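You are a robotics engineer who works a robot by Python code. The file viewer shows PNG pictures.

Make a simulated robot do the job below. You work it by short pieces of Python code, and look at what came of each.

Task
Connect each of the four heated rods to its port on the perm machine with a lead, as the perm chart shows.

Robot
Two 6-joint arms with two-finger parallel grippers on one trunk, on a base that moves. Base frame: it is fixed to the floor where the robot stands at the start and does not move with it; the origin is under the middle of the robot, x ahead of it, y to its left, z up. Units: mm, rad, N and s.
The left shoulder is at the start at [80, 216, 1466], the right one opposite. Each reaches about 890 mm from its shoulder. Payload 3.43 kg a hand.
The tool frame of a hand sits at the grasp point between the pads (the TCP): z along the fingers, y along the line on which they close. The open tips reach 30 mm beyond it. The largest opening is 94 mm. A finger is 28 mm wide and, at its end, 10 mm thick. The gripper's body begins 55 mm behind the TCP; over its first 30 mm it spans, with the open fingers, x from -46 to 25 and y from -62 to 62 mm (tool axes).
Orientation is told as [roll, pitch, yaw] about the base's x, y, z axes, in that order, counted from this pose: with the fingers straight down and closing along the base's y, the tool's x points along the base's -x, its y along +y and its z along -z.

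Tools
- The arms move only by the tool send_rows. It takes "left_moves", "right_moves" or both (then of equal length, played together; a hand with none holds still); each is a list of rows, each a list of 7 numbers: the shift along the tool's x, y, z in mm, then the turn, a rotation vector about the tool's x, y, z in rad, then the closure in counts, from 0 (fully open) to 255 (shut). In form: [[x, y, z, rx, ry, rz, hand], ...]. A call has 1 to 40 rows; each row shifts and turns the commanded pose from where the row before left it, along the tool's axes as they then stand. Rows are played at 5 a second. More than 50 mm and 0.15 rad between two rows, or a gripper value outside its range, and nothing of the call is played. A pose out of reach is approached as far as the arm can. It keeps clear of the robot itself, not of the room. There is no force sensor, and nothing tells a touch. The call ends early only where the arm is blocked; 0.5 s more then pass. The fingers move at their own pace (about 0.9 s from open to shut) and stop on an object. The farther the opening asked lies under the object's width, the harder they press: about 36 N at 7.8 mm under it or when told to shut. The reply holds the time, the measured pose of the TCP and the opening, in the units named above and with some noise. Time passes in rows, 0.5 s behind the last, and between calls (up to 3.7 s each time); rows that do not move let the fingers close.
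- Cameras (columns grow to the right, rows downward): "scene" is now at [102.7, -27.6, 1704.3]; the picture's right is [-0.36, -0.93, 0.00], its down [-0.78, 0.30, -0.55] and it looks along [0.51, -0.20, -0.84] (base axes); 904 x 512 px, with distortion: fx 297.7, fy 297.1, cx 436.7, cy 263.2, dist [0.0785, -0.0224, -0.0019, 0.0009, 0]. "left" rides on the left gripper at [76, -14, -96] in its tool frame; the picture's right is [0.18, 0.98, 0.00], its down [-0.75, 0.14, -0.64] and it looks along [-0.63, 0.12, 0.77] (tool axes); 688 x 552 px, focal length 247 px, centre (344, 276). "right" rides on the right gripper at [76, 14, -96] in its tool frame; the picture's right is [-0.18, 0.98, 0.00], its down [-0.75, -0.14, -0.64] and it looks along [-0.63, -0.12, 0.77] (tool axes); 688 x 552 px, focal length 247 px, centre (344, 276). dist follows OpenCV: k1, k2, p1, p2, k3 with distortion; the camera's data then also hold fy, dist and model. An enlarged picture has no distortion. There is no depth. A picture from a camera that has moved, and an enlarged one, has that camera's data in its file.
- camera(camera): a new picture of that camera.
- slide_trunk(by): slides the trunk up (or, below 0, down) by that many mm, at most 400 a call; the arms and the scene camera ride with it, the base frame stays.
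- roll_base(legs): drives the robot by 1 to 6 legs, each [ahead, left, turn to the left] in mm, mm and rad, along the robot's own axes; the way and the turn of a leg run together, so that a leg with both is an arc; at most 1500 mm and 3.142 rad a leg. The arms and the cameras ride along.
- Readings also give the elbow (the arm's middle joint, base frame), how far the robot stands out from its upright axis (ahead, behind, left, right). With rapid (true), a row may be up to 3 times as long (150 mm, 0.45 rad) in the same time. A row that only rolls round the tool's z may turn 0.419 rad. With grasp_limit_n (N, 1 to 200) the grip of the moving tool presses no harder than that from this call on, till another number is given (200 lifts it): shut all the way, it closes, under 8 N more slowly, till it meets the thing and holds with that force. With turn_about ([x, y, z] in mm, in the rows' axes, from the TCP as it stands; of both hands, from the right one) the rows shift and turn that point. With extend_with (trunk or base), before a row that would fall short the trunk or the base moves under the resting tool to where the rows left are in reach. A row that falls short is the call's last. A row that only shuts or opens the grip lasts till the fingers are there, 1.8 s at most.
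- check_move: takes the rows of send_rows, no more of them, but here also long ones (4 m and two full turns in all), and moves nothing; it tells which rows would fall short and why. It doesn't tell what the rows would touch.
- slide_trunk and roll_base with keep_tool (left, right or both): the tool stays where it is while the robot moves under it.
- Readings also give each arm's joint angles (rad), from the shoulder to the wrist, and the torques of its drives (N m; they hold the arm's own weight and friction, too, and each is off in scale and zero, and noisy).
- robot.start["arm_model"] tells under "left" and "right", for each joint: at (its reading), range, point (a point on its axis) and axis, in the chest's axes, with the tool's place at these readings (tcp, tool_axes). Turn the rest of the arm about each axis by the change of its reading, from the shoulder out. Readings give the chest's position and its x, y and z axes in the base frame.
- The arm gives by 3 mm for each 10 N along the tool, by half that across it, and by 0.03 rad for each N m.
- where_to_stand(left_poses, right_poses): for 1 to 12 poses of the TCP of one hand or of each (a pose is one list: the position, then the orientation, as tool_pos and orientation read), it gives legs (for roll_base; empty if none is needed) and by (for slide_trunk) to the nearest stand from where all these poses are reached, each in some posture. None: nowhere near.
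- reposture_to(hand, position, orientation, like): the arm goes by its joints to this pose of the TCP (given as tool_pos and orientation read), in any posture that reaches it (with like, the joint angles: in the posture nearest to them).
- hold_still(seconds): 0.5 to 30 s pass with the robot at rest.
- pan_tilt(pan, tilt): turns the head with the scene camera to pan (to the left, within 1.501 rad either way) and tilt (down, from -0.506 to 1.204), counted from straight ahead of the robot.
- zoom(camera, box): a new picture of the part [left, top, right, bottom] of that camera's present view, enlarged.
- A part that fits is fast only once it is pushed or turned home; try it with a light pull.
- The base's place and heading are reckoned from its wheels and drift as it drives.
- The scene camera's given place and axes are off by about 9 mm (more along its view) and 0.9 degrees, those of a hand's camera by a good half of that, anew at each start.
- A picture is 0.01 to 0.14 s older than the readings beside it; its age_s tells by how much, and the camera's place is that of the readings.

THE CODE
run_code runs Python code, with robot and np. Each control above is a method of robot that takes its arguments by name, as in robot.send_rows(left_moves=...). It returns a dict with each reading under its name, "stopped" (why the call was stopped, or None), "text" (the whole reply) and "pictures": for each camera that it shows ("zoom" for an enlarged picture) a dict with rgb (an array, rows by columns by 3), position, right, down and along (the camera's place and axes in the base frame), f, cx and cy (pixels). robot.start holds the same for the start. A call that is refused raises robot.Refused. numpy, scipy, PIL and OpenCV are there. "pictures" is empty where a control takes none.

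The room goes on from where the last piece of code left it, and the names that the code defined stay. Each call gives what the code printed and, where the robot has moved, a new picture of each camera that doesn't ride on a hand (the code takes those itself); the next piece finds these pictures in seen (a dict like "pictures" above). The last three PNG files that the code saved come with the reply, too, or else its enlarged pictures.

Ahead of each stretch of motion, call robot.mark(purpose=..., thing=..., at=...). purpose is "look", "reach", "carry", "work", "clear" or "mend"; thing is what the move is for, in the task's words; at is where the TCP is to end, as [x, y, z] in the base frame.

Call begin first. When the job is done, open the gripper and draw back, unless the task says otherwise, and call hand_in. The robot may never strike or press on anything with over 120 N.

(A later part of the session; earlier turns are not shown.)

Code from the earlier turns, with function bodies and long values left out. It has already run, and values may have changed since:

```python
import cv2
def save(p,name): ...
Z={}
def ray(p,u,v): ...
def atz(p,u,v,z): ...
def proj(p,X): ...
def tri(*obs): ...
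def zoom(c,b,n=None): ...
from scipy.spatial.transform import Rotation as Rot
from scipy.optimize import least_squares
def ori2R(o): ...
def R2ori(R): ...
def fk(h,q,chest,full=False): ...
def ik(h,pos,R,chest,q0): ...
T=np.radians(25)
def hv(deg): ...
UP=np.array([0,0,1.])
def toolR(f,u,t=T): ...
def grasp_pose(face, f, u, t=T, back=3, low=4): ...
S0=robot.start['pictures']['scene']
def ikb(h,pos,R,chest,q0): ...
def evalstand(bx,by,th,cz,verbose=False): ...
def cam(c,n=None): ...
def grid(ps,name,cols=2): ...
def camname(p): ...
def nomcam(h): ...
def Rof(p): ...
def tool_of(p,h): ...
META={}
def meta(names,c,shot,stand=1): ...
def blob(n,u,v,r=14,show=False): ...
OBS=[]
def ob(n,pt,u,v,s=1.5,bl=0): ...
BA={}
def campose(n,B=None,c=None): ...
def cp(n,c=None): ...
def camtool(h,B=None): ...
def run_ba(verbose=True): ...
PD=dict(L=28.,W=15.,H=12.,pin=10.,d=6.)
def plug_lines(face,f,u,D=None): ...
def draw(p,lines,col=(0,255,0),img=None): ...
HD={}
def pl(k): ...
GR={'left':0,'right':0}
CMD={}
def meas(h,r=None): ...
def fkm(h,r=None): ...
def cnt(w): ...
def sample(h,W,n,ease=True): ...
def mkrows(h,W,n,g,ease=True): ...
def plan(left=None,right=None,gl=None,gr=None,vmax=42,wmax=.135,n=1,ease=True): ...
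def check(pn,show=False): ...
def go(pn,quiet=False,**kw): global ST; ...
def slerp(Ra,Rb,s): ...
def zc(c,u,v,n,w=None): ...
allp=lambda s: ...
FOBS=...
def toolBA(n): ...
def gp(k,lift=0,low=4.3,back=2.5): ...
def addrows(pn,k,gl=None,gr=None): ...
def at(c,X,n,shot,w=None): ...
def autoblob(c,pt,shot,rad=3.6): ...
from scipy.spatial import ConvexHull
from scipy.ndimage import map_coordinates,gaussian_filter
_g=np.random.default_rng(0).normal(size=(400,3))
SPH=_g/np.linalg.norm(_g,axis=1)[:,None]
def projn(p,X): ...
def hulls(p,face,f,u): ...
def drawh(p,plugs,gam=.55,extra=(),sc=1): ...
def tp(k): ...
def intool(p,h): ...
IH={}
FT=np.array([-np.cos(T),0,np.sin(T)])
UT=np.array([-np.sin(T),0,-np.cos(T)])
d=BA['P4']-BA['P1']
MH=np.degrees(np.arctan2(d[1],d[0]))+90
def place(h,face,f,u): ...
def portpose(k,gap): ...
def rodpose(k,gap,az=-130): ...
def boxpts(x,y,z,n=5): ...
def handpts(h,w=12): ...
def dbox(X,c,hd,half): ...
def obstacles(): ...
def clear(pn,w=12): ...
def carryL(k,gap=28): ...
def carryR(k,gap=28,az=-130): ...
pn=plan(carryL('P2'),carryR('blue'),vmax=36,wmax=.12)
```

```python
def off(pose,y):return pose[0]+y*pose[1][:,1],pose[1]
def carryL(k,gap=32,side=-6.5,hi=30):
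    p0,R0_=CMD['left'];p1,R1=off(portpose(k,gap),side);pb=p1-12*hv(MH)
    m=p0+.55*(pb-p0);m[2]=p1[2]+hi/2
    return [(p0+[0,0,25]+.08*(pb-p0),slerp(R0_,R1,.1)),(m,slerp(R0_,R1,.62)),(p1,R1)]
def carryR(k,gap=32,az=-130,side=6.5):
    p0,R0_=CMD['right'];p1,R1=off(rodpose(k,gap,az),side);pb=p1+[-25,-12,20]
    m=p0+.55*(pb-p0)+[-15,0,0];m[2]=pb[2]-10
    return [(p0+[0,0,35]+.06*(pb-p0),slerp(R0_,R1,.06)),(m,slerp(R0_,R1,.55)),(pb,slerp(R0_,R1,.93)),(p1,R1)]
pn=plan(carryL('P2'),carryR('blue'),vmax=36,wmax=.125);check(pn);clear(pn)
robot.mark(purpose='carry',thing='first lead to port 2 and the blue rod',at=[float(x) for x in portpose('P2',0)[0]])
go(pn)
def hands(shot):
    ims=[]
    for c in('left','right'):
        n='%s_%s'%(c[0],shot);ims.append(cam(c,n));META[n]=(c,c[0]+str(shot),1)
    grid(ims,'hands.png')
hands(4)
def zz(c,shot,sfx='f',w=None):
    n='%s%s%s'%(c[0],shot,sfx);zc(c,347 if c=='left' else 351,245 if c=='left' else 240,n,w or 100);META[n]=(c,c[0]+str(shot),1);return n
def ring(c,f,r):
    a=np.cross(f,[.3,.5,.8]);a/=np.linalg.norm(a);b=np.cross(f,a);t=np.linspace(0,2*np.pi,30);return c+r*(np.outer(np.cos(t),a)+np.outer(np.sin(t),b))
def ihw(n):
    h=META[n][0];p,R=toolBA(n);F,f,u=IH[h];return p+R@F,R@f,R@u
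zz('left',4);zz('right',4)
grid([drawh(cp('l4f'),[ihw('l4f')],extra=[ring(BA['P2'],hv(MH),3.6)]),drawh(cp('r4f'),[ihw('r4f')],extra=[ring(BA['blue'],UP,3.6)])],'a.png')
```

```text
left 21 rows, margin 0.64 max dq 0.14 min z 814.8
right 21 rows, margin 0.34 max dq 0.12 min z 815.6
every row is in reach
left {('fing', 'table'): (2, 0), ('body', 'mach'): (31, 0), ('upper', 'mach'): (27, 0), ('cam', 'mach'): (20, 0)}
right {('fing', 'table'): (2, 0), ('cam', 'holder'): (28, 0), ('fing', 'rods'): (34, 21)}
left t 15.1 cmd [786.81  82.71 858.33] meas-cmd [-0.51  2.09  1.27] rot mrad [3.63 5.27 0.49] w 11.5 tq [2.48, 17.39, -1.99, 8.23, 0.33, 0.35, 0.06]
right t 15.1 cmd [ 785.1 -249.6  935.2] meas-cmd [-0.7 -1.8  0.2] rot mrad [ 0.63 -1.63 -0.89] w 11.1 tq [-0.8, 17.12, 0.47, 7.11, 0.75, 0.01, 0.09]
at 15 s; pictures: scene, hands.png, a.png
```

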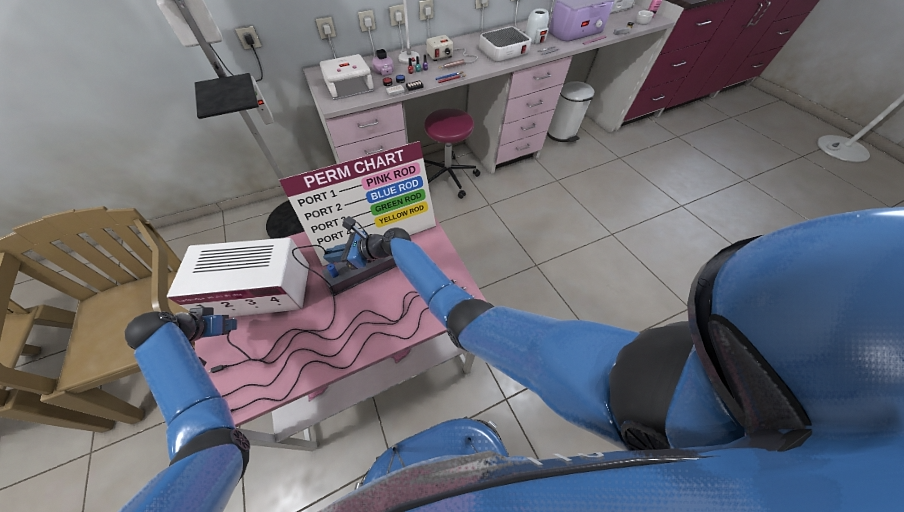

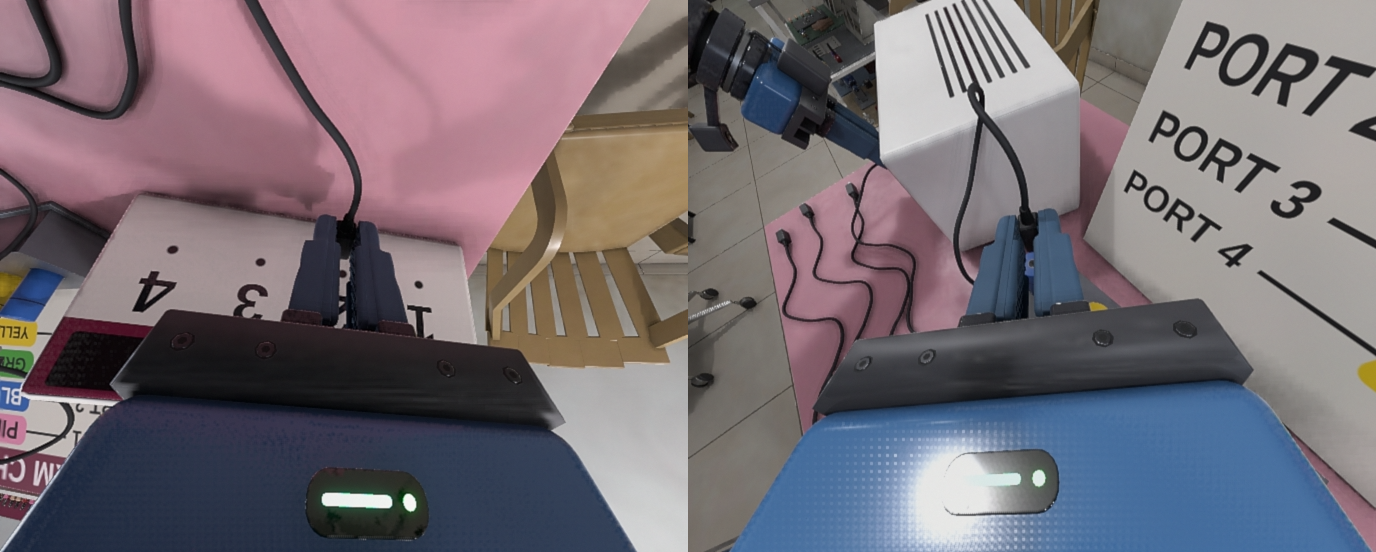

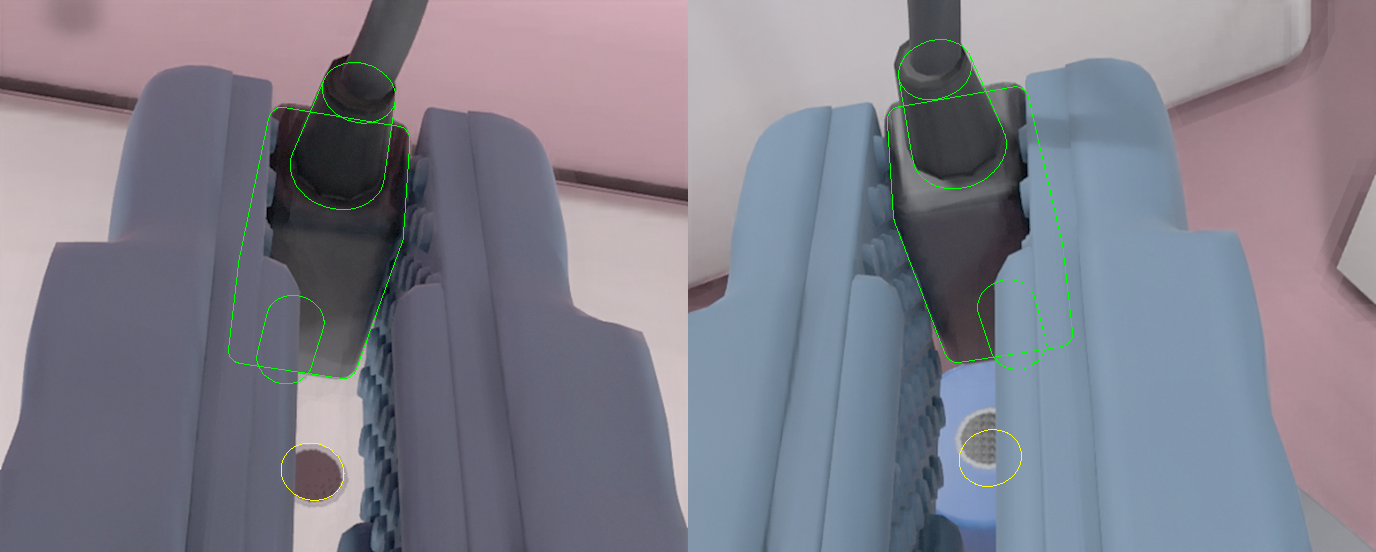

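```python
def fitdisc(n,pt,nrm,u,v,arc=(0,360),rad=3.15,s=1.,add=True):
    p=cp(n);g=gaussian_filter(p['rgb'].astype(float).mean(2),1.);c0=proj(p,BA[pt])
    a=np.cross(nrm,[.3,.5,.8]);a/=np.linalg.norm(a);b=np.cross(nrm,a);t=np.linspace(0,2*np.pi,90,endpoint=False)
    E=projn(p,BA[pt]+rad*(np.outer(np.cos(t),a)+np.outer(np.sin(t),b)))-c0
    ang=np.degrees(np.arctan2(E[:,1],E[:,0]));E=E[(ang-arc[0])%360<=arc[1]-arc[0]];c=np.array([u,v],float);k=1.
    for it in range(4):
        rr=np.linspace(.8,1.13,41)*k;X=c+E[:,None]*rr[None,:,None];I=map_coordinates(g,[X[...,1]-.5,X[...,0]-.5],order=1)
        j=np.argmax(np.gradient(I,axis=1),1);Q=X[np.arange(len(E)),j];Nn=E/np.linalg.norm(E,axis=1)[:,None]
        Ai=np.linalg.lstsq(np.c_[E[:,0]**2,E[:,0]*E[:,1],E[:,1]**2],np.ones(len(E)),rcond=None)[0];rm=np.linalg.norm(E,axis=1).mean()
        def f(x):d=Q-x[:2];return (np.sqrt(np.abs(np.c_[d[:,0]**2,d[:,0]*d[:,1],d[:,1]**2]@Ai))-x[2])*rm
        o=least_squares(f,np.r_[c,k],loss='cauchy',f_scale=.7);c=o.x[:2];k=o.x[2]
    print(n,pt,'centre',c,'pred',c0,'radius',round(k*rad,2),'res',np.median(np.abs(o.fun)).round(2))
    if add:OBS.append((n,pt,c[0],c[1],s))
    return c
fitdisc('l4f','P2',hv(MH),316,475.5,(-115,115));fitdisc('r4f','blue',UP,301.5,438,(85,275))
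def addblob(c,pt,shot,r=45):
    o=autoblob(c,pt,shot)
    if o is None:return
    n,u,v=o;g=gaussian_filter(Z[n]['rgb'].astype(float).max(2),5);x0,y0=max(int(u)-28,0),max(int(v)-28,0);w=g[y0:int(v)+29,x0:int(u)+29]
    j,i=np.unravel_index(np.argmin(w),w.shape);u2,v2=blob(n,x0+i,y0+j,r);u2,v2=blob(n,u2,v2,r)
    fitdisc(n,pt,hv(MH) if pt[0]=='P' else UP,u2,v2);return n
addblob('left','P3',4);addblob('left','P4',4)
Z['s_4']=seen['scene'];META['s_4']=('scene','s4',1)
zc('scene',335,262,'s4r',90);META['s4r']=META['s_4'];zc('scene',240,315,'s4m',150);META['s4m']=META['s_4']
grid([drawh(cp('s4r'),[ihw('r4f')],extra=[ring(BA['blue'],UP,3.6)]),drawh(cp('s4m'),[ihw('l4f')],extra=[ring(BA[k],hv(MH),3.6) for k in('P1','P2','P3','P4')])],'a.png',1)
save(zoom('scene',[160,210,500,450]),'all.png')
```

```text
l4f P2 centre [312.83 475.63] pred [312.5  471.45] radius 3.25 res 0.19
r4f blue centre [301.39 438.14] pred [302.17 457.85] radius 3.29 res 0.2
l4_P3 P3 centre [342.64 278.96] pred [344.28 276.18] radius 3.27 res 0.21
l4_P4 P4 centre [340.26 278.19] pred [344.16 276.22] radius 3.27 res 0.26
at 15 s; pictures: a.png, all.png
```

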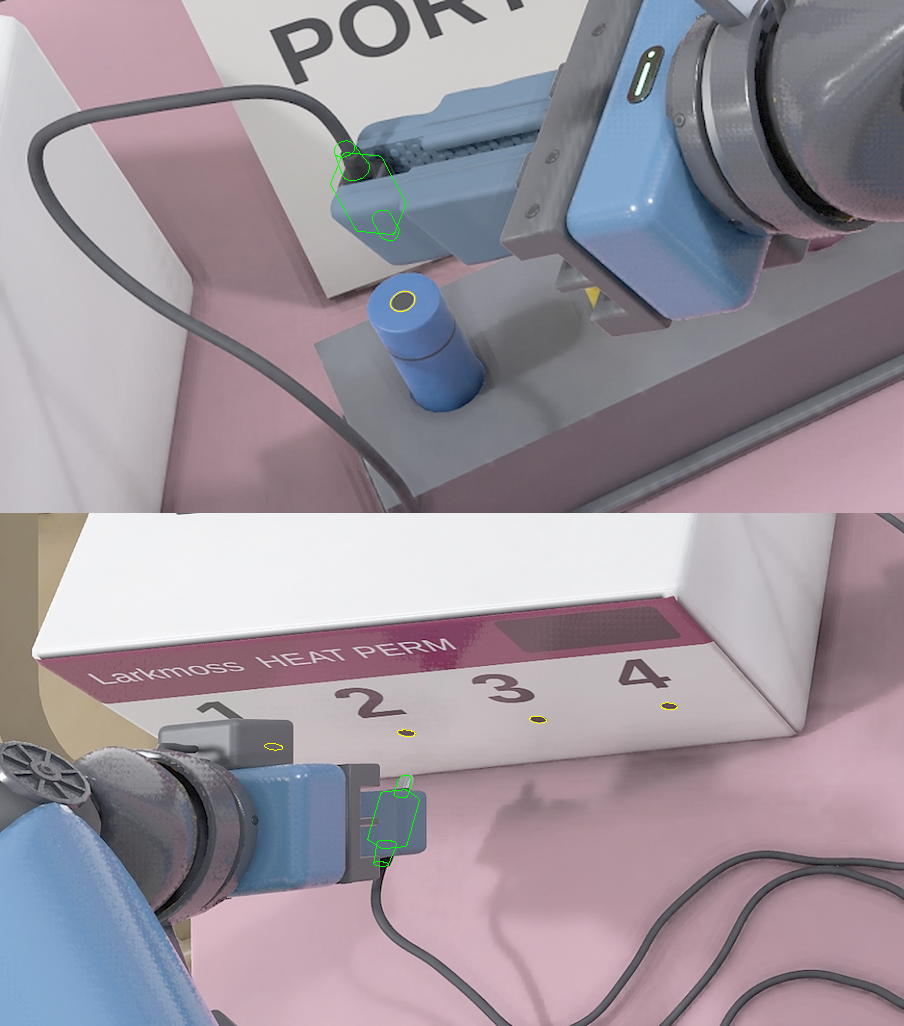

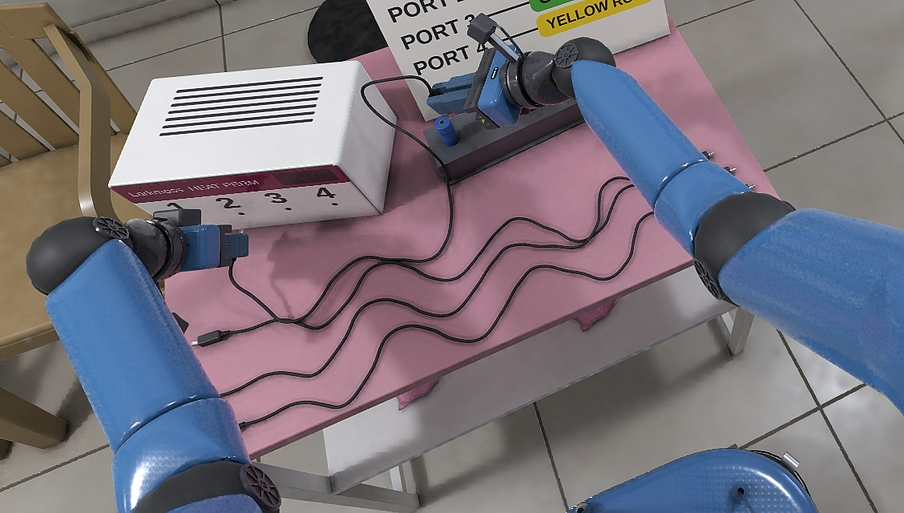

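```python
ob('s4r','blue',402,301,bl=18)
for k,uv in dict(P2=(406,733-513),P3=(538,719-513),P4=(669,706-513)).items():ob('s4m',k,*uv,bl=14)
run_ba(1);print(BA['shot_l4'],BA['shot_r4'])
def rel(n,k):
    F,f,u=ihw(n);d=BA[k]-F;s=np.cross(u,f);fw=hv(MH) if k[0]=='P' else -UP
    print(n,k,'target in plug frame (f,s,u)',np.array([d@f,d@s,d@u]),'axis err mrad (s,u)',1000*np.array([fw@s,fw@u]))
rel('l4f','P2');rel('r4f','blue')
zc('scene',233,318,'s4p',75);META['s4p']=META['s_4']
grid([drawh(cp('s4r'),[ihw('r4f')],extra=[ring(BA['blue'],UP,3.6)]),drawh(cp('s4p'),[ihw('l4f')],extra=[ring(BA[k],hv(MH),3.6) for k in('P1','P2','P3','P4')])],'a.png',1)
```

```text
cam_left [ 1.21  1.12  1.01  9.29 -8.62  4.07] +- [0.26 0.44 0.49 2.04 1.54 1.03]
cam_right [ 1.16  2.58  0.46 -4.39 -4.18 -1.19] +- [0.33 0.63 0.57 3.32 1.86 1.49]
cam_scene [ 1.73 -4.02 11.71  8.66 -8.11 10.29] +- [2.02 2.74 1.19 2.78 1.94 1.11]
stand0 [ 0.65  0.21 -2.63] +- [0.89 1.03 1.12]
fing [13.74 29.69  0.67] +- [0.1  0.46 0.13]
P1 [871.57 117.26 830.26] +- [0.45 0.43 0.56]
P2 [844.02  61.82 830.26] +- [0.43 0.4  0.56]
P3 [816.5    6.35 830.24] +- [0.43 0.4  0.57]
P4 [789.01 -49.12 830.23] +- [0.44 0.42 0.57]
green [ 791.65 -408.03  875.99] +- [0.76 0.56 0.92]
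pink [ 794.22 -346.11  875.98] +- [0.71 0.5  0.9 ]
yellow [ 796.8  -284.2   875.98] +- [0.68 0.46 0.89]
blue [ 799.38 -222.27  875.97] +- [0.67 0.45 0.89]
L4 [596.94 181.71 786.33] +- [0.51 0.56 0.61]
L3 [645.68 202.77 786.09] +- [0.5  0.54 0.6 ]
L2 [724.02 172.25 786.4 ] +- [0.48 0.5  0.65]
L1 [760.52 166.72 786.62] +- [0.49 0.52 0.66]
R1 [ 661.86 -573.47  786.35] +- [0.62 0.64 0.65]
R2 [ 594.15 -542.84  786.13] +- [0.63 0.61 0.61]
R3 [ 553.99 -554.25  786.84] +- [0.64 0.61 0.6 ]
R4 [ 516.72 -560.98  786.6 ] +- [0.71 0.61 0.64]
cFL [570.93 230.08 777.29] +- [0.79 0.83 1.1 ]
cFR [ 454.26 -578.32  777.05] +- [0.86 0.71 1.22]
rms 0.35374728366689673 []
[ 0.46 -0.03 -0.29 -0.15  0.11  0.27] [-0.91 -0.52 -0.45 -0.24  0.3   0.09]
l4f P2 target in plug frame (f,s,u) [32.93  6.72 -0.22] axis err mrad (s,u) [1.17 5.87]
r4f blue target in plug frame (f,s,u) [33.1  -6.96 -3.52] axis err mrad (s,u) [-1.4   3.96]
at 15 s; pictures: a.png
```

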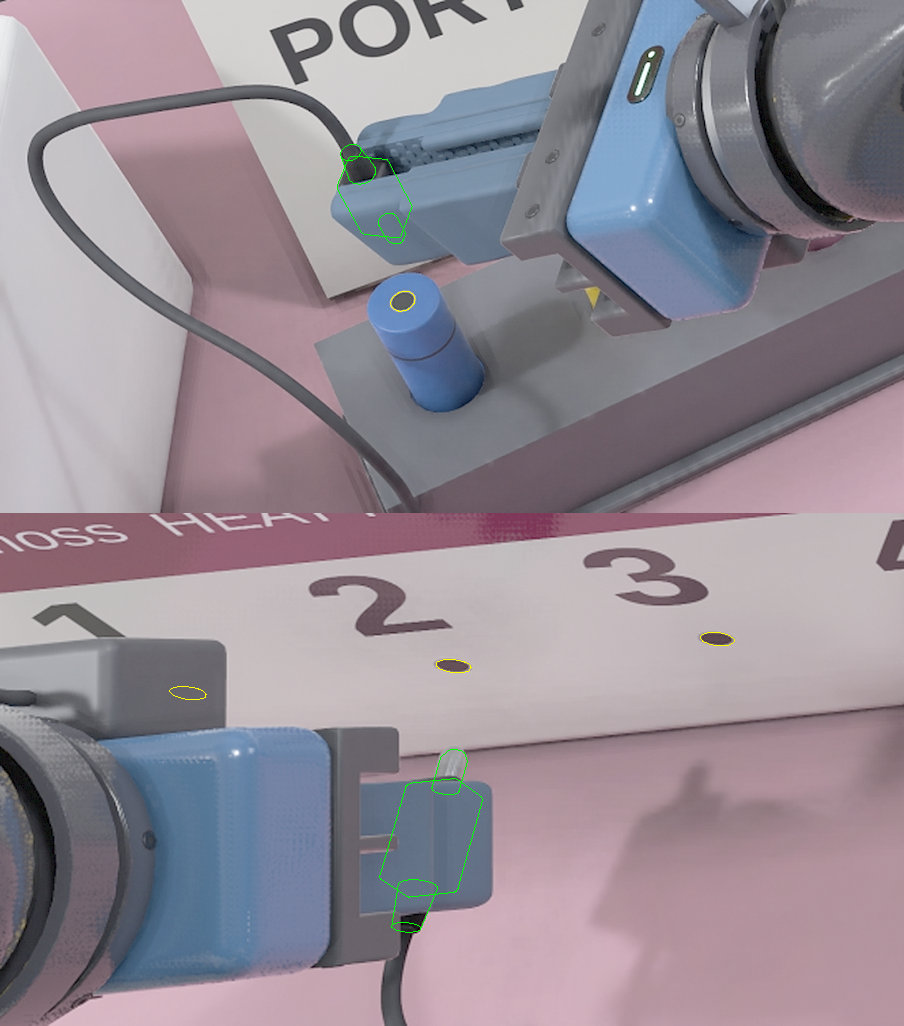

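```python
zc('scene',329,258,'s4q',45);META['s4q']=META['s_4']
p=cp('s4q');pR,RR=toolBA('r4f')
fl=[[pR+RR@np.array(a) for a in [(14,s*6.2,-20),(14,s*6.2,30),(-14,s*6.2,30),(-14,s*6.2,-20)]] for s in(1,-1)]
grid([drawh(p,[]),drawh(p,[ihw('r4f')],extra=[ring(BA['blue'],UP,3.6)]+fl)],'a.png',1)
```

```text
at 15 s; pictures: a.png
```

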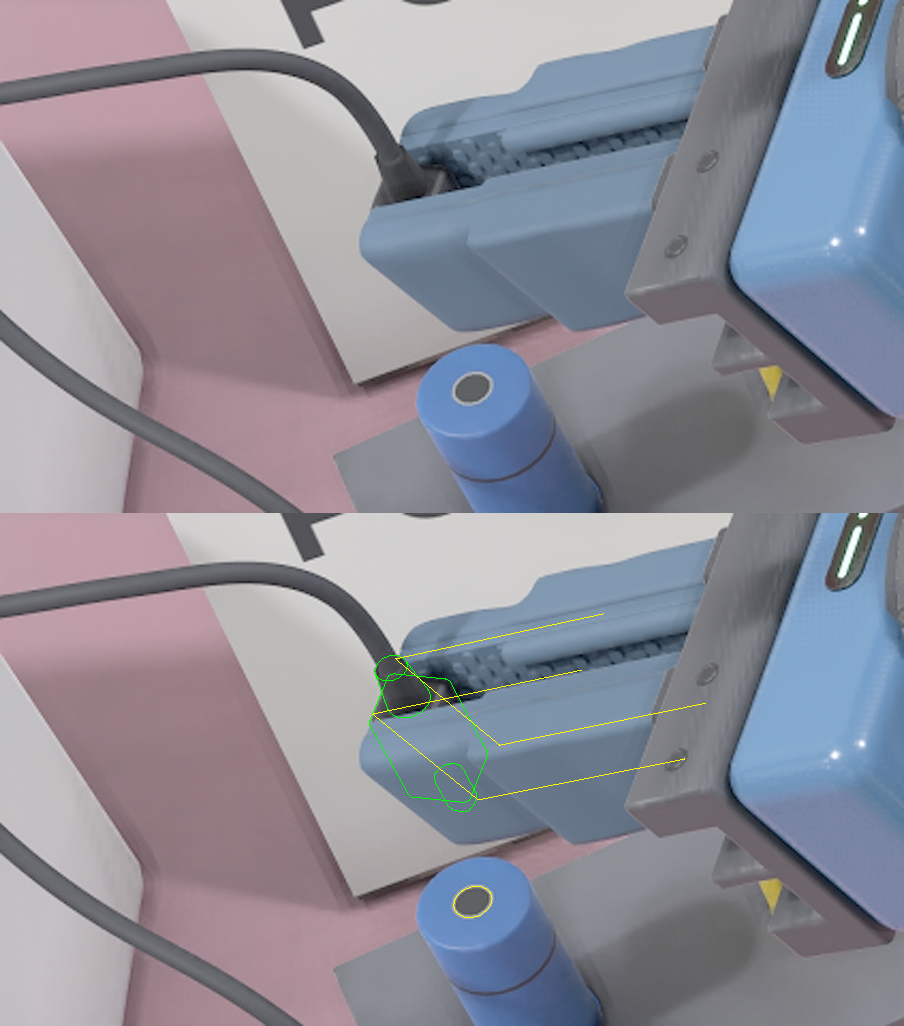

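```python
zoom('right',[425,95,635,275],'r4c');META['r4c']=META['r_4']
CMD['left']=toolBA('l4f');CMD['right']=toolBA('r4f')
def slide(h,k,gap,n):
    # keep the orientation, put the pin on the hole's axis
    p,R=CMD[h];fw=hv(MH) if k[0]=='P' else -UP;tip=p+R@(IH[h][0]+PD['pin']*IH[h][1])
    return p+(BA[k]+(PD['pin']-gap)*fw-tip),R
pn=plan([slide('left','P2',13.5,0)],[slide('right','blue',13.5,0)],n=4)
go(pn);hands(5)
zoom('right',[425,95,645,275],'r5c');META['r5c']=META['r_5']
addblob('left','P3',5);addblob('left','P4',5)
zz('left',5);zz('right',5)
Z['s_5']=seen['scene'];META['s_5']=('scene','s5',1)
grid([drawh(cp('l5f'),[ihw('l5f')],extra=[ring(BA['P2'],hv(MH),3.6)]),drawh(cp('r5f'),[ihw('r5f')],extra=[ring(BA['blue'],UP,3.6),ring(BA['blue'],UP,10)]),Z['r4c'],Z['r5c']],'a.png')
```

```text
left t 16.3 cmd [806.51  80.57 859.18] meas-cmd [ 1.89  0.83 -0.58] rot mrad [ 3.05 -0.99  3.65] w 11.5 tq [2.51, 16.82, -1.9, 8.33, 0.23, 0.17, 0.12]
right t 16.3 cmd [ 780.2  -245.09  917.31] meas-cmd [-0.3   0.19 -2.01] rot mrad [-1.5   1.98 -1.95] w 11.1 tq [-0.4, 18.34, 0.23, 6.66, 0.87, 0.05, 0.01]
l5_P3 P3 centre [361.79 263.92] pred [344.22 276.29] radius 3.23 res 0.25
l5_P4 P4 centre [368.91 265.05] pred [344.3 276.1] radius 3.21 res 0.31
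at 16 s; pictures: scene, hands.png, a.png
```

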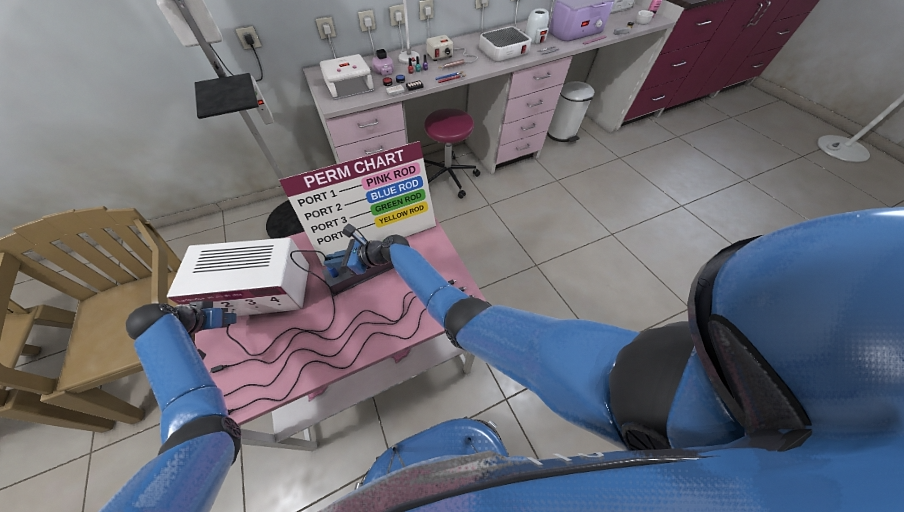

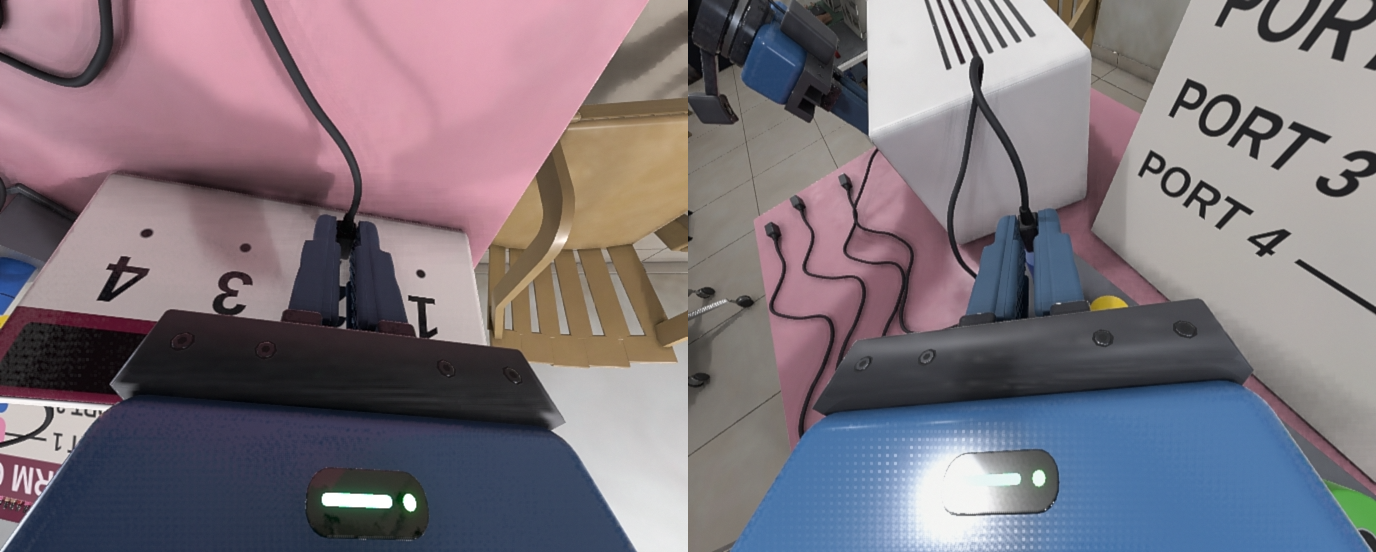

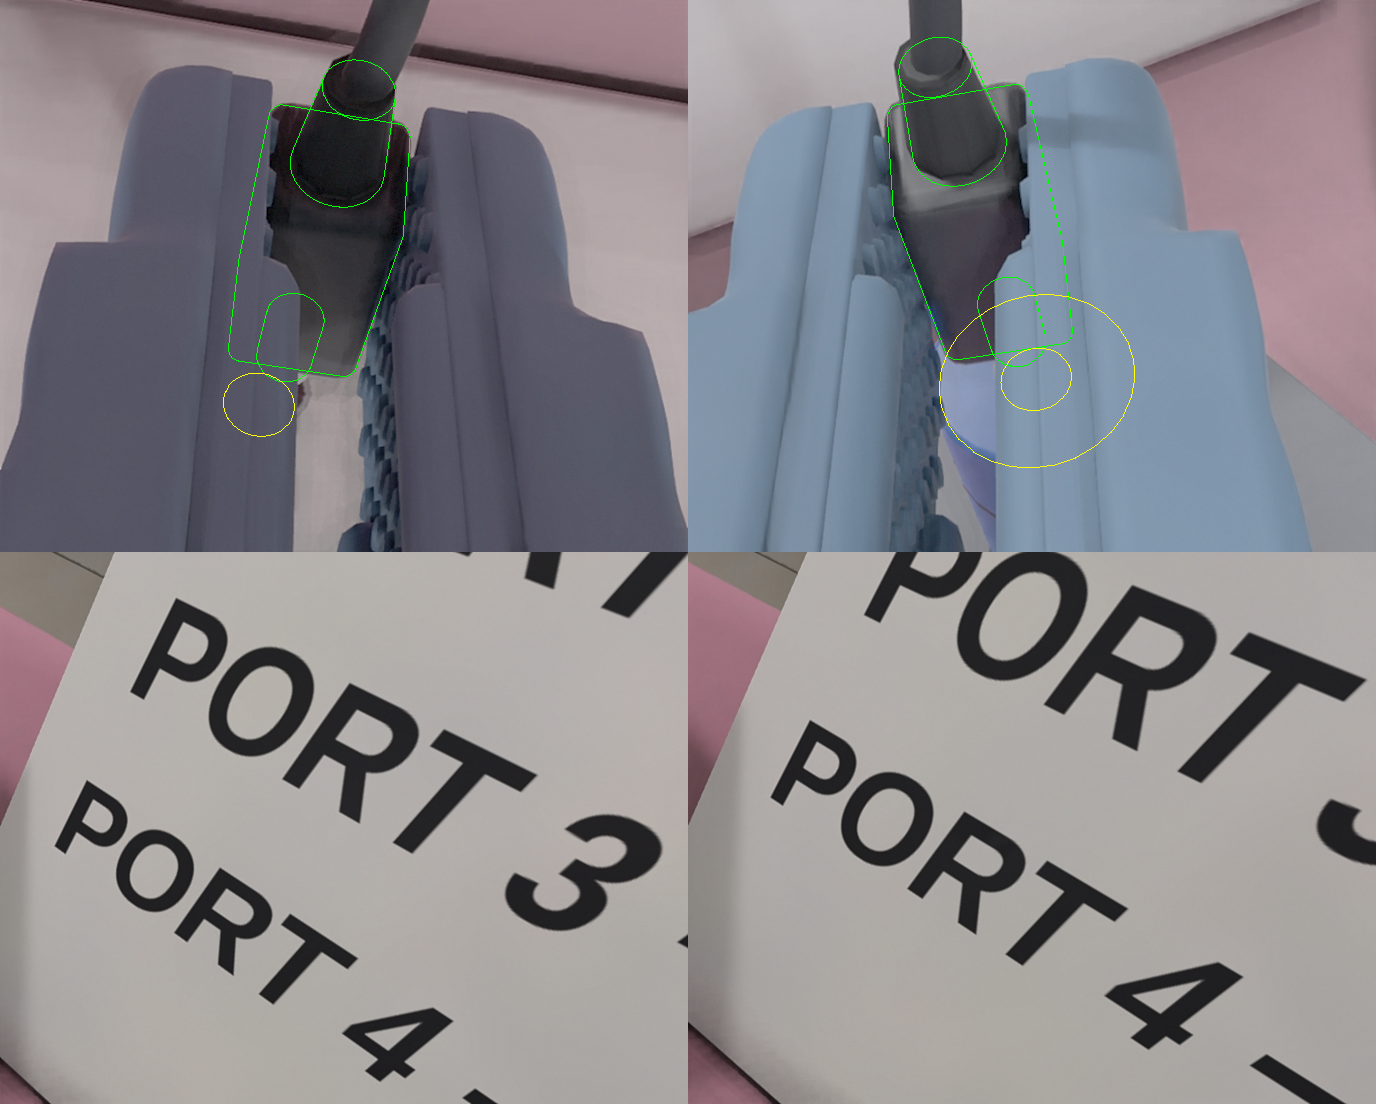

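```python
def corner(n,u,v,w=4):
    g=cv2.cvtColor(Z[n]['rgb'],cv2.COLOR_RGB2GRAY).astype(np.float32)
    c=cv2.cornerSubPix(g,np.array([[[u-.5,v-.5]]],np.float32),(w,w),(-1,-1),(3,40,.01))[0,0]+.5;return float(c[0]),float(c[1])
CH={'c4Pt':[('r4c',86,229),('r5c',122,169),('rods',192,67),('s1r',76,75)],
'c4Pb':[('r4c',54,294),('r5c',82,244),('rods',198,99),('s1r',96,118)],
'c4Tr':[('r4c',357,407),('r5c',439,356),('rods',348,38),('s1r',267,11)],
'c44t':[('r4c',453,469),('r5c',555,425),('rods',389,28)],
'c4Tb':[('r4c',274,452),('r5c',334,413),('rods',336,75),('s1r',261,53)],
'c3Pb':[('r4c',130,140),('r5c',175,60),('rods',185,18),('s1r',49,25)]}
crops=[]
for k,L in CH.items():
    for n,u,v in L:
        c=corner(n,u,v);im=cv2.resize(cv2.getRectSubPix(Z[n]['rgb'],(41,41),(c[0]-.5,c[1]-.5)),None,fx=4,fy=4);cv2.circle(im,(82,82),2,(255,0,0),-1);crops.append(im);print(k,n,np.array(c)-[u,v])
    crops+=[np.zeros((164,164,3),np.uint8)]*(4-len(L))
grid(crops,'a.png',8)
addblob('left','P1',5)
```

```text
c4Pt r4c [ 0.99 -0.73]
c4Pt r5c [ 0.15 -0.83]
c4Pt rods [0. 0.]
c4Pt s1r [0.14 0.74]
c4Pb r4c [0.67 0.01]
c4Pb r5c [0.54 1.26]
c4Pb rods [1.02 0.7 ]
c4Pb s1r [0.91 0.55]
c4Tr r4c [ 0.95 -0.6 ]
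c4Tr r5c [1.   0.72]
c4Tr rods [0.22 2.3 ]
c4Tr s1r [0. 0.]
c44t r4c [0.28 0.12]
c44t r5c [ 0.15 -0.02]
c44t rods [ 0.48 -0.98]
c4Tb r4c [-0.82  0.43]
c4Tb r5c [0.42 0.63]
c4Tb rods [ 3.23 -0.9 ]
c4Tb s1r [1.51 0.35]
c3Pb r4c [ 0.23 -0.24]
c3Pb r5c [1.08 2.83]
c3Pb rods [1.   1.28]
c3Pb s1r [3.78 0.85]
l5_P1 P1 centre [349.99 260.77] pred [344.   275.72] radius 3.2 res 0.27
at 16 s; pictures: a.png
```

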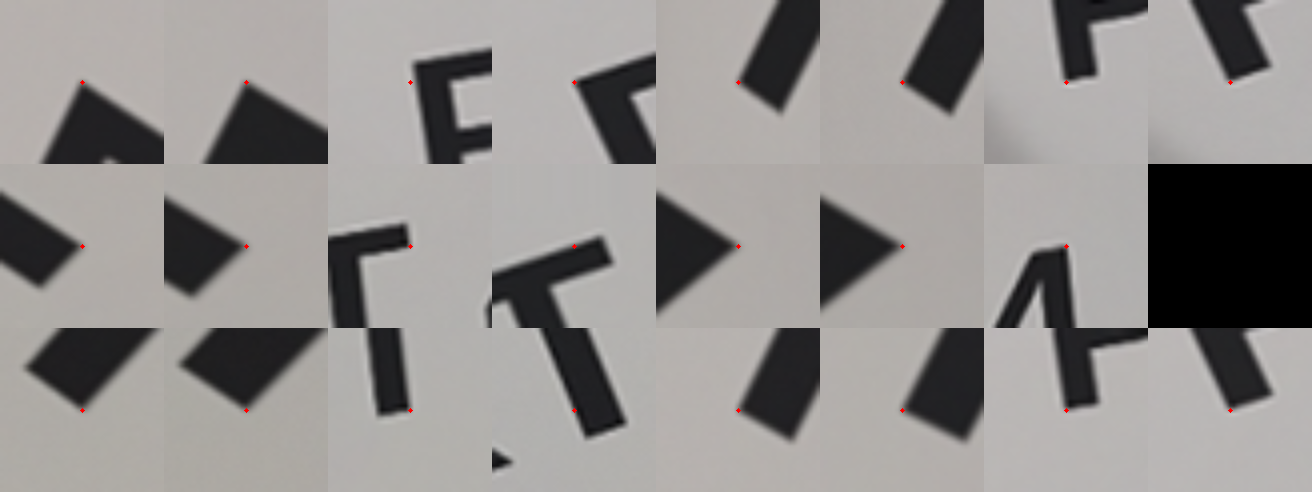

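```python
CH['c4Pt'][2]=('rods',192.5,62);CH['c4Tr'][2]=('rods',347.5,35);CH['c4Tr'][3]=('s1r',274.5,8.5);CH['c4Tb'][3]=('s1r',275.5,57)
for k,L in CH.items():
    for n,u,v in L:
        c=corner(n,u,v);assert np.abs(np.array(c)-[u,v]).max()<4;OBS.append((n,k,c[0],c[1],.7))
import inspect
SHOTP=np.array([1.,1.,1.,1.3,1.3,1.3])
def run_ba(verbose=True):
    from scipy.sparse import lil_matrix
    B={}
    for c in('left','right','scene'):B['cam_'+c]=BA.get('cam_'+c,np.zeros(6))
    B['stand0']=BA['stand0'];B['fing']=BA['fing']
    for n,pt,u,v,s in OBS:
        k='shot_'+META[n][1];B[k]=BA.get(k,np.zeros(6))
        if pt not in B: B[pt]=BA[pt] if pt in BA else tri(*[(cp(o[0]),o[2],o[3]) for o in OBS if o[1]==pt])[0]
    keys=list(B);sz=np.cumsum([0]+[len(B[k]) for k in keys])
    un=lambda x:{k:x[sz[i]:sz[i+1]] for i,k in enumerate(keys)}
    shots=sorted({META[o[0]][1] for o in OBS});rep={META[o[0]][1]:o[0] for o in OBS}
    si=np.array([shots.index(META[o[0]][1]) for o in OBS]);pi=np.array([sz[keys.index(o[1])] for o in OBS])[:,None]+np.arange(3)
    K=np.array([[Z[o[0]]['f'],Z[o[0]]['cx'],Z[o[0]]['cy'],o[2],o[3],o[4]] for o in OBS])
    O0=np.array([Z[rep[s]]['position'] for s in shots]);Q0=np.array([Rof(Z[rep[s]]) for s in shots]);st0=np.array([META[rep[s]][2]==0 for s in shots])
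    shi=np.array([sz[keys.index('shot_'+s)] for s in shots])[:,None]+np.arange(6);cai=np.array([sz[keys.index('cam_'+META[rep[s]][0])] for s in shots])[:,None]+np.arange(6)
    def f(x,det=False):
        b=un(x);S=x[shi];C=x[cai];o=O0+S[:,:3];R=Rot.from_rotvec(S[:,3:]/1000).as_matrix()@Q0
        o=o+np.einsum('nij,nj->ni',R,C[:,:3]);R=R@Rot.from_rotvec(C[:,3:]/1000).as_matrix()
        s=b['stand0'];Rs=Rot.from_euler('z',s[2]/1000).as_matrix();o[st0]=o[st0]@Rs.T+[s[0],s[1],0];R[st0]=Rs@R[st0]
        d=np.einsum('nji,nj->ni',R[si],x[pi]-o[si]);res=list(((K[:,1:3]+K[:,:1]*d[:,:2]/d[:,2:]-K[:,3:5])/K[:,5:]).ravel())
        CT={h:camtool(h,b) for h in('left','right')}
        for h,n,(sx,sy),u,v,w in FOBS:
            o,R=CT[h];g=b['fing'];d=R.T@(np.array([sx*g[0],sy*(w/2+g[2]),g[1]])-o);p=Z[n]
            res+=[(p['cx']+p['f']*d[0]/d[2]-u)/3,(p['cy']+p['f']*d[1]/d[2]-v)/3]
        if det:return np.array(res).reshape(-1,2)
        res+=list((S/SHOTP).ravel())
        res+=list(b['cam_left']/[3,3,3,6,6,6])+list(b['cam_right']/[3,3,3,6,6,6])+list(b['cam_scene']/[6,6,9,10,10,10])+list(b['stand0']/[6,6,8])
        res+=list((b['fing']-[13.5,30,0])/[1,.5,.5])
        for grp,s in((['P1','P2','P3','P4'],.1),(['blue','yellow','pink','green'],.2),(['L1','L2','L3','L4','R1','R2','R3','R4'],.4),(['cFL','cFR'],1)):
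            z=np.array([b[k][2] for k in grp]);res+=list((z-z.mean())/s)
        for grp in(['P1','P2','P3','P4'],['blue','yellow','pink','green']):
            res+=list((b[grp[0]]-2*b[grp[1]]+b[grp[2]])/.15)+list((b[grp[1]]-2*b[grp[2]]+b[grp[3]])/.15)
        return np.array(res)
    s=least_squares(f,np.concatenate([B[k] for k in keys]),loss='soft_l1',f_scale=2)
    BA.update(un(s.x));sd=un(np.sqrt(np.diag(np.linalg.inv(s.jac.T@s.jac))))
    if verbose:
        for k in keys:
            if verbose>1 or k[:4]=='cam_' or k in('P1','P4','blue','green'): print(k,BA[k],'+-',sd[k])
    d=f(s.x,True);print('rms',np.sqrt((d**2).mean()).round(2),[(o[0],o[1],e) for o,e in zip(OBS+FOBS,d) if np.abs(e).max()>2.5])
def front_edge(n,u=None):
    # image row of the held plug's front top edge, and the model's
    h=META[n][0];p=intool(Z[n],h);H=hulls(p,*IH[h])[0];u=u or (325 if h=='left' else 285)
    vs=[a[1]+(b[1]-a[1])*(u-a[0])/(b[0]-a[0]) for a,b in zip(H,np.roll(H,1,0)) if (a[0]-u)*(b[0]-u)<0];vm=max(vs)
    g=gaussian_filter(Z[n]['rgb'].astype(float).mean(2),1.)[int(vm)-25:int(vm)+26,u-3:u+4].mean(1);gr=np.abs(np.gradient(g));j=np.argmax(gr[2:-2])+2
    return int(vm)-25+j+.5+.5*(gr[j-1]-gr[j+1])/(gr[j-1]-2*gr[j]+gr[j+1]),vm
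def fixih(n):
    h=META[n][0];v,vm=front_edge(n);F,f,u=IH[h];du=(v-vm)/Z[n]['f']*152/.89
    IH[h]=(F+du*u,f,u);print(n,'front edge',round(v,1),round(vm,1),'shift',round(du,2),front_edge(n))
run_ba(2);fixih('l5f');fixih('r5f')
rel('l5f','P2');rel('r5f','blue')
zc('scene',329,262,'s5q',45);META['s5q']=META['s_5'];zc('scene',235,312,'s5p',50);META['s5p']=META['s_5']
grid([drawh(cp('l5f'),[ihw('l5f')],extra=[ring(BA['P2'],hv(MH),3.25)]),drawh(cp('r5f'),[ihw('r5f')],extra=[ring(BA['blue'],UP,3.25),ring(BA['blue'],UP,10)])],'a.png')
grid([drawh(cp('s5q'),[ihw('r5f')],extra=[ring(BA['blue'],UP,3.25)]),drawh(cp('s5p'),[ihw('l5f')],extra=[ring(BA[k],hv(MH),3.25) for k in('P1','P2','P3','P4')])],'b.png',1)
```

```text
cam_left [ 0.99  1.06  0.85  8.74 -7.36  4.41] +- [0.28 0.46 0.53 2.27 1.7  1.01]
cam_right [ 1.02  2.51  0.48 -4.66 -3.38 -0.38] +- [0.36 0.52 0.58 2.58 2.13 1.33]
cam_scene [ 1.15 -2.55 11.37 10.23 -7.75 10.4 ] +- [2.07 2.56 1.4  2.52 2.02 1.28]
stand0 [ 0.5  -0.42 -1.81] +- [1.01 1.2  1.22]
fing [13.75 29.71  0.69] +- [0.1  0.46 0.14]
shot_s0 [ 0.3   0.17 -0.42  0.15 -0.02 -0.46] +- [0.9  0.9  0.89 0.99 1.01 1.06]
P1 [871.87 117.56 830.02] +- [0.54 0.48 0.61]
P2 [844.35  62.09 830.03] +- [0.51 0.45 0.62]
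P3 [816.86   6.63 830.01] +- [0.5  0.44 0.62]
P4 [789.4  -48.83 829.99] +- [0.5  0.45 0.63]
shot_l0 [ 0.12 -0.48  0.56 -0.74  0.18  0.57] +- [0.88 0.9  0.85 1.2  1.22 1.11]
shot_s1 [-0.1  -0.15  0.07 -0.14 -0.12  0.24] +- [0.83 0.84 0.79 0.93 0.97 0.95]
shot_l1 [ 0.19  1.15 -0.63  0.68 -0.05 -0.31] +- [0.67 0.63 0.61 1.18 1.21 0.99]
green [ 791.7  -407.76  876.47] +- [0.75 0.59 0.84]
pink [ 794.21 -345.84  876.46] +- [0.69 0.53 0.82]
yellow [ 796.72 -283.94  876.46] +- [0.65 0.49 0.81]
blue [ 799.23 -222.02  876.45] +- [0.63 0.48 0.8 ]
shot_r0 [-0.41  0.29 -0.21  0.26  0.21  0.64] +- [0.91 0.9  0.89 1.23 1.22 1.21]
L4 [597.   181.79 786.33] +- [0.6  0.62 0.65]
L3 [645.72 202.9  786.13] +- [0.59 0.61 0.64]
L2 [724.22 172.48 786.31] +- [0.57 0.56 0.67]
L1 [760.72 166.98 786.45] +- [0.57 0.58 0.67]
R1 [ 662.25 -573.5   786.34] +- [0.73 0.7  0.67]
R2 [ 594.5  -542.82  786.15] +- [0.71 0.66 0.66]
R3 [ 554.33 -554.23  786.71] +- [0.73 0.65 0.65]
R4 [ 517.04 -560.98  786.47] +- [0.79 0.67 0.67]
shot_r1 [ 0.56 -0.68 -0.53 -0.48  0.01 -0.41] +- [0.92 0.95 0.88 1.28 1.22 1.24]
cFL [570.92 230.03 777.2 ] +- [0.86 0.86 1.14]
cFR [ 454.53 -578.33  776.93] +- [0.93 0.76 1.27]
shot_l2 [ 0.09  0.25 -0.39 -0.08  0.1  -0.29] +- [0.57 0.54 0.47 1.22 1.14 1.16]
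shot_r2 [ 0.92  0.    0.   -0.   -0.34 -0.03] +- [0.78 0.72 0.7  1.27 1.28 1.26]
shot_l3 [ 0.11  0.61  0.98  0.26 -0.05 -0.04] +- [0.63 0.59 0.49 1.28 1.21 1.25]
shot_r3 [-0.36 -0.11  0.76 -0.16  0.23 -0.03] +- [0.83 0.77 0.73 1.29 1.29 1.27]
shot_l4 [ 0.86  0.17 -0.59 -0.35  0.25  0.52] +- [0.54 0.53 0.51 1.13 1.25 1.24]
shot_r4 [-0.87  0.08 -0.81  0.07  0.47 -0.01] +- [0.61 0.61 0.67 1.21 1.27 1.15]
shot_s4 [-0.14 -0.04  0.29  0.07 -0.06  0.15] +- [0.86 0.86 0.85 0.99 1.02 0.99]
shot_l5 [-0.68 -0.48  1.97  0.41 -0.56 -0.68] +- [0.52 0.54 0.51 1.09 1.28 1.18]
c4Pt [ 919.95 -224.78  877.66] +- [0.89 0.51 0.92]
shot_r5 [-0.56 -0.68 -0.45 -0.29  0.24 -0.07] +- [0.61 0.61 0.65 1.2  1.27 1.2 ]
c4Pb [ 911.97 -223.81  858.38] +- [0.87 0.5  0.97]
c4Tr [ 908.84 -306.46  877.75] +- [1.47 0.54 1.51]
c44t [ 905.77 -329.06  877.78] +- [1.76 0.67 1.82]
c4Tb [ 901.8  -298.69  858.4 ] +- [1.29 0.52 1.49]
c3Pb [ 928.56 -226.03  899.89] +- [0.9  0.51 0.87]
rms 0.32 []
l5f front edge 376.7 373.5 shift 0.32 (np.float64(376.6816769861152), np.float64(376.52927985529203))
r5f front edge 363.5 357.8 shift 0.57 (np.float64(363.4579992602721), np.float64(363.1489894512967))
l5f P2 target in plug frame (f,s,u) [13.53 -0.4   0.09] axis err mrad (s,u) [0.01 4.76]
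r5f blue target in plug frame (f,s,u) [12.28  0.57 -0.43] axis err mrad (s,u) [0.93 3.19]
at 16 s; pictures: a.png, b.png
```

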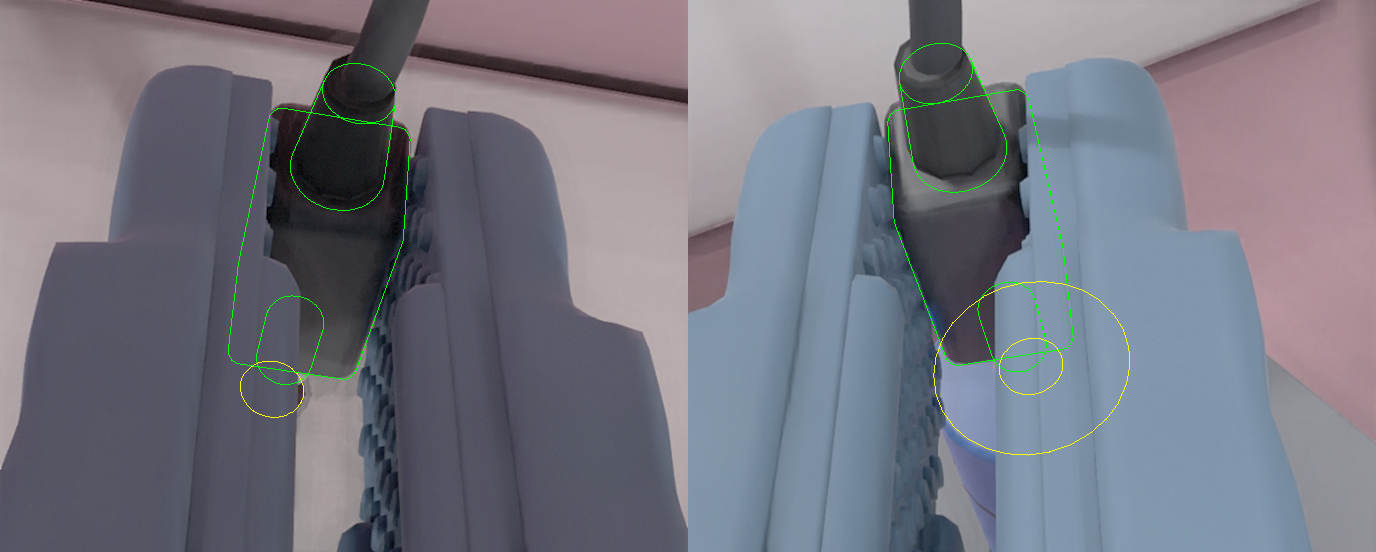

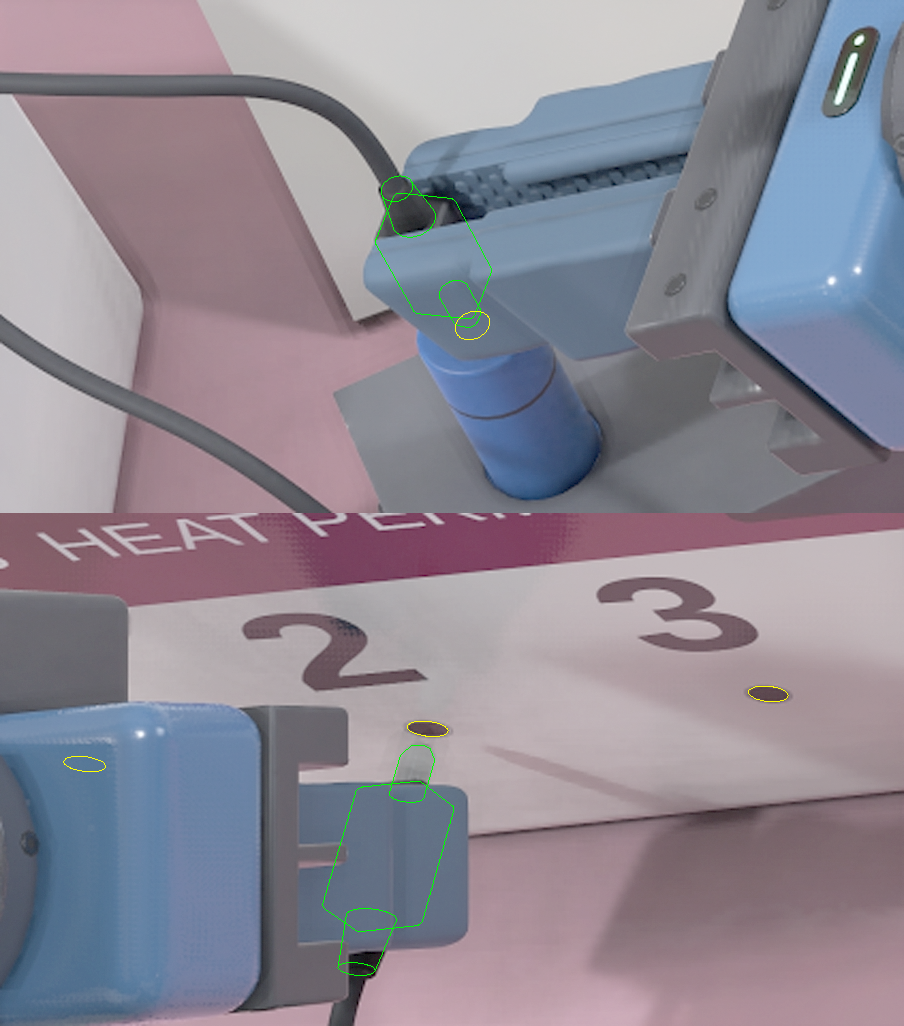

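```python
CMD['left']=toolBA('l5f');CMD['right']=toolBA('r5f')
def push(h,k,gaps):return [slide(h,k,g,0) for g in gaps]
def rowsplan(left=None,right=None,gl=None,gr=None):
    out={}
    for h,W,g in(('left',left,gl),('right',right,gr)):
        if W is None:continue
        P=np.array([CMD[h][0]]+[w[0] for w in W]);R=np.array([CMD[h][1]]+[w[1] for w in W])
        gs=[GR[h] if g is None else (g[i] if isinstance(g,list) else g) for i in range(len(W))]
        out[h]=([[float(x) for x in np.r_[R[i].T@(P[i+1]-P[i]),Rot.from_matrix(R[i].T@R[i+1]).as_rotvec()]]+[int(gs[i])] for i in range(len(W))],P,R)
    return out
G=[11,8.5,6,3,0,-2]
robot.mark(purpose='work',thing='press the plugs into port 2 and the blue rod',at=[float(x) for x in slide('left','P2',0,0)[0]])
go(rowsplan(push('left','P2',G),push('right','blue',G)))
def findcorner(c,pt,shot):
    n='%s%s_%s'%(c[0],shot,pt);at(c,BA[pt],n,shot);p=cp(n);u,v=proj(p,BA[pt]);return n,u,v
hands(6);Z['s_6']=seen['scene'];META['s_6']=('scene','s6',1)
for k in('P1','P3','P4'):addblob('left',k,6)
zz('left',6);zz('right',6)
zoom('right',[435,80,655,260],'r6c');META['r6c']=META['r_6']
print({k:proj(cp('r6c'),BA[k]) for k in CH})
zc('scene',329,262,'s6q',45);META['s6q']=META['s_6'];zc('scene',235,310,'s6p',50);META['s6p']=META['s_6']
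grid([drawh(cp('l6f'),[ihw('l6f')]),drawh(cp('r6f'),[ihw('r6f')]),Z['r6c']],'a.png')
grid([drawh(cp('s6q'),[]),drawh(cp('s6p'),[])],'b.png',1)
```

```text
left t 17.7 cmd [820.69  73.95 858.59] meas-cmd [-5.39  2.05 -0.09] rot mrad [ 4.74 10.56  3.41] w 11.5 tq [-0.73, 22.55, -2.04, 9.41, 1.43, 1.88, 0.16]
right t 17.7 cmd [ 780.53 -244.47  902.31] meas-cmd [1.87 0.97 4.99] rot mrad [  7.02 -14.    -4.35] w 11.1 tq [-0.48, 12.67, 0.52, 3.34, -0.49, -0.18, 0.09]
l6_P1 P1 centre [349.77 268.8 ] pred [344.22 275.17] radius 3.26 res 0.29
l6_P3 P3 centre [344.72 268.65] pred [343.11 275.38] radius 3.27 res 0.27
l6_P4 P4 centre [342.23 268.41] pred [342.41 275.35] radius 3.25 res 0.31
{'c4Pt': array([ 94.57, 202.41]), 'c4Pb': array([ 53.61, 283.16]), 'c4Tr': array([427.59, 392.56]), 'c44t': array([550.08, 462.46]), 'c4Tb': array([316.24, 453.69]), 'c3Pb': array([150.59,  91.65])}
at 18 s; pictures: scene, hands.png, a.png, b.png
```

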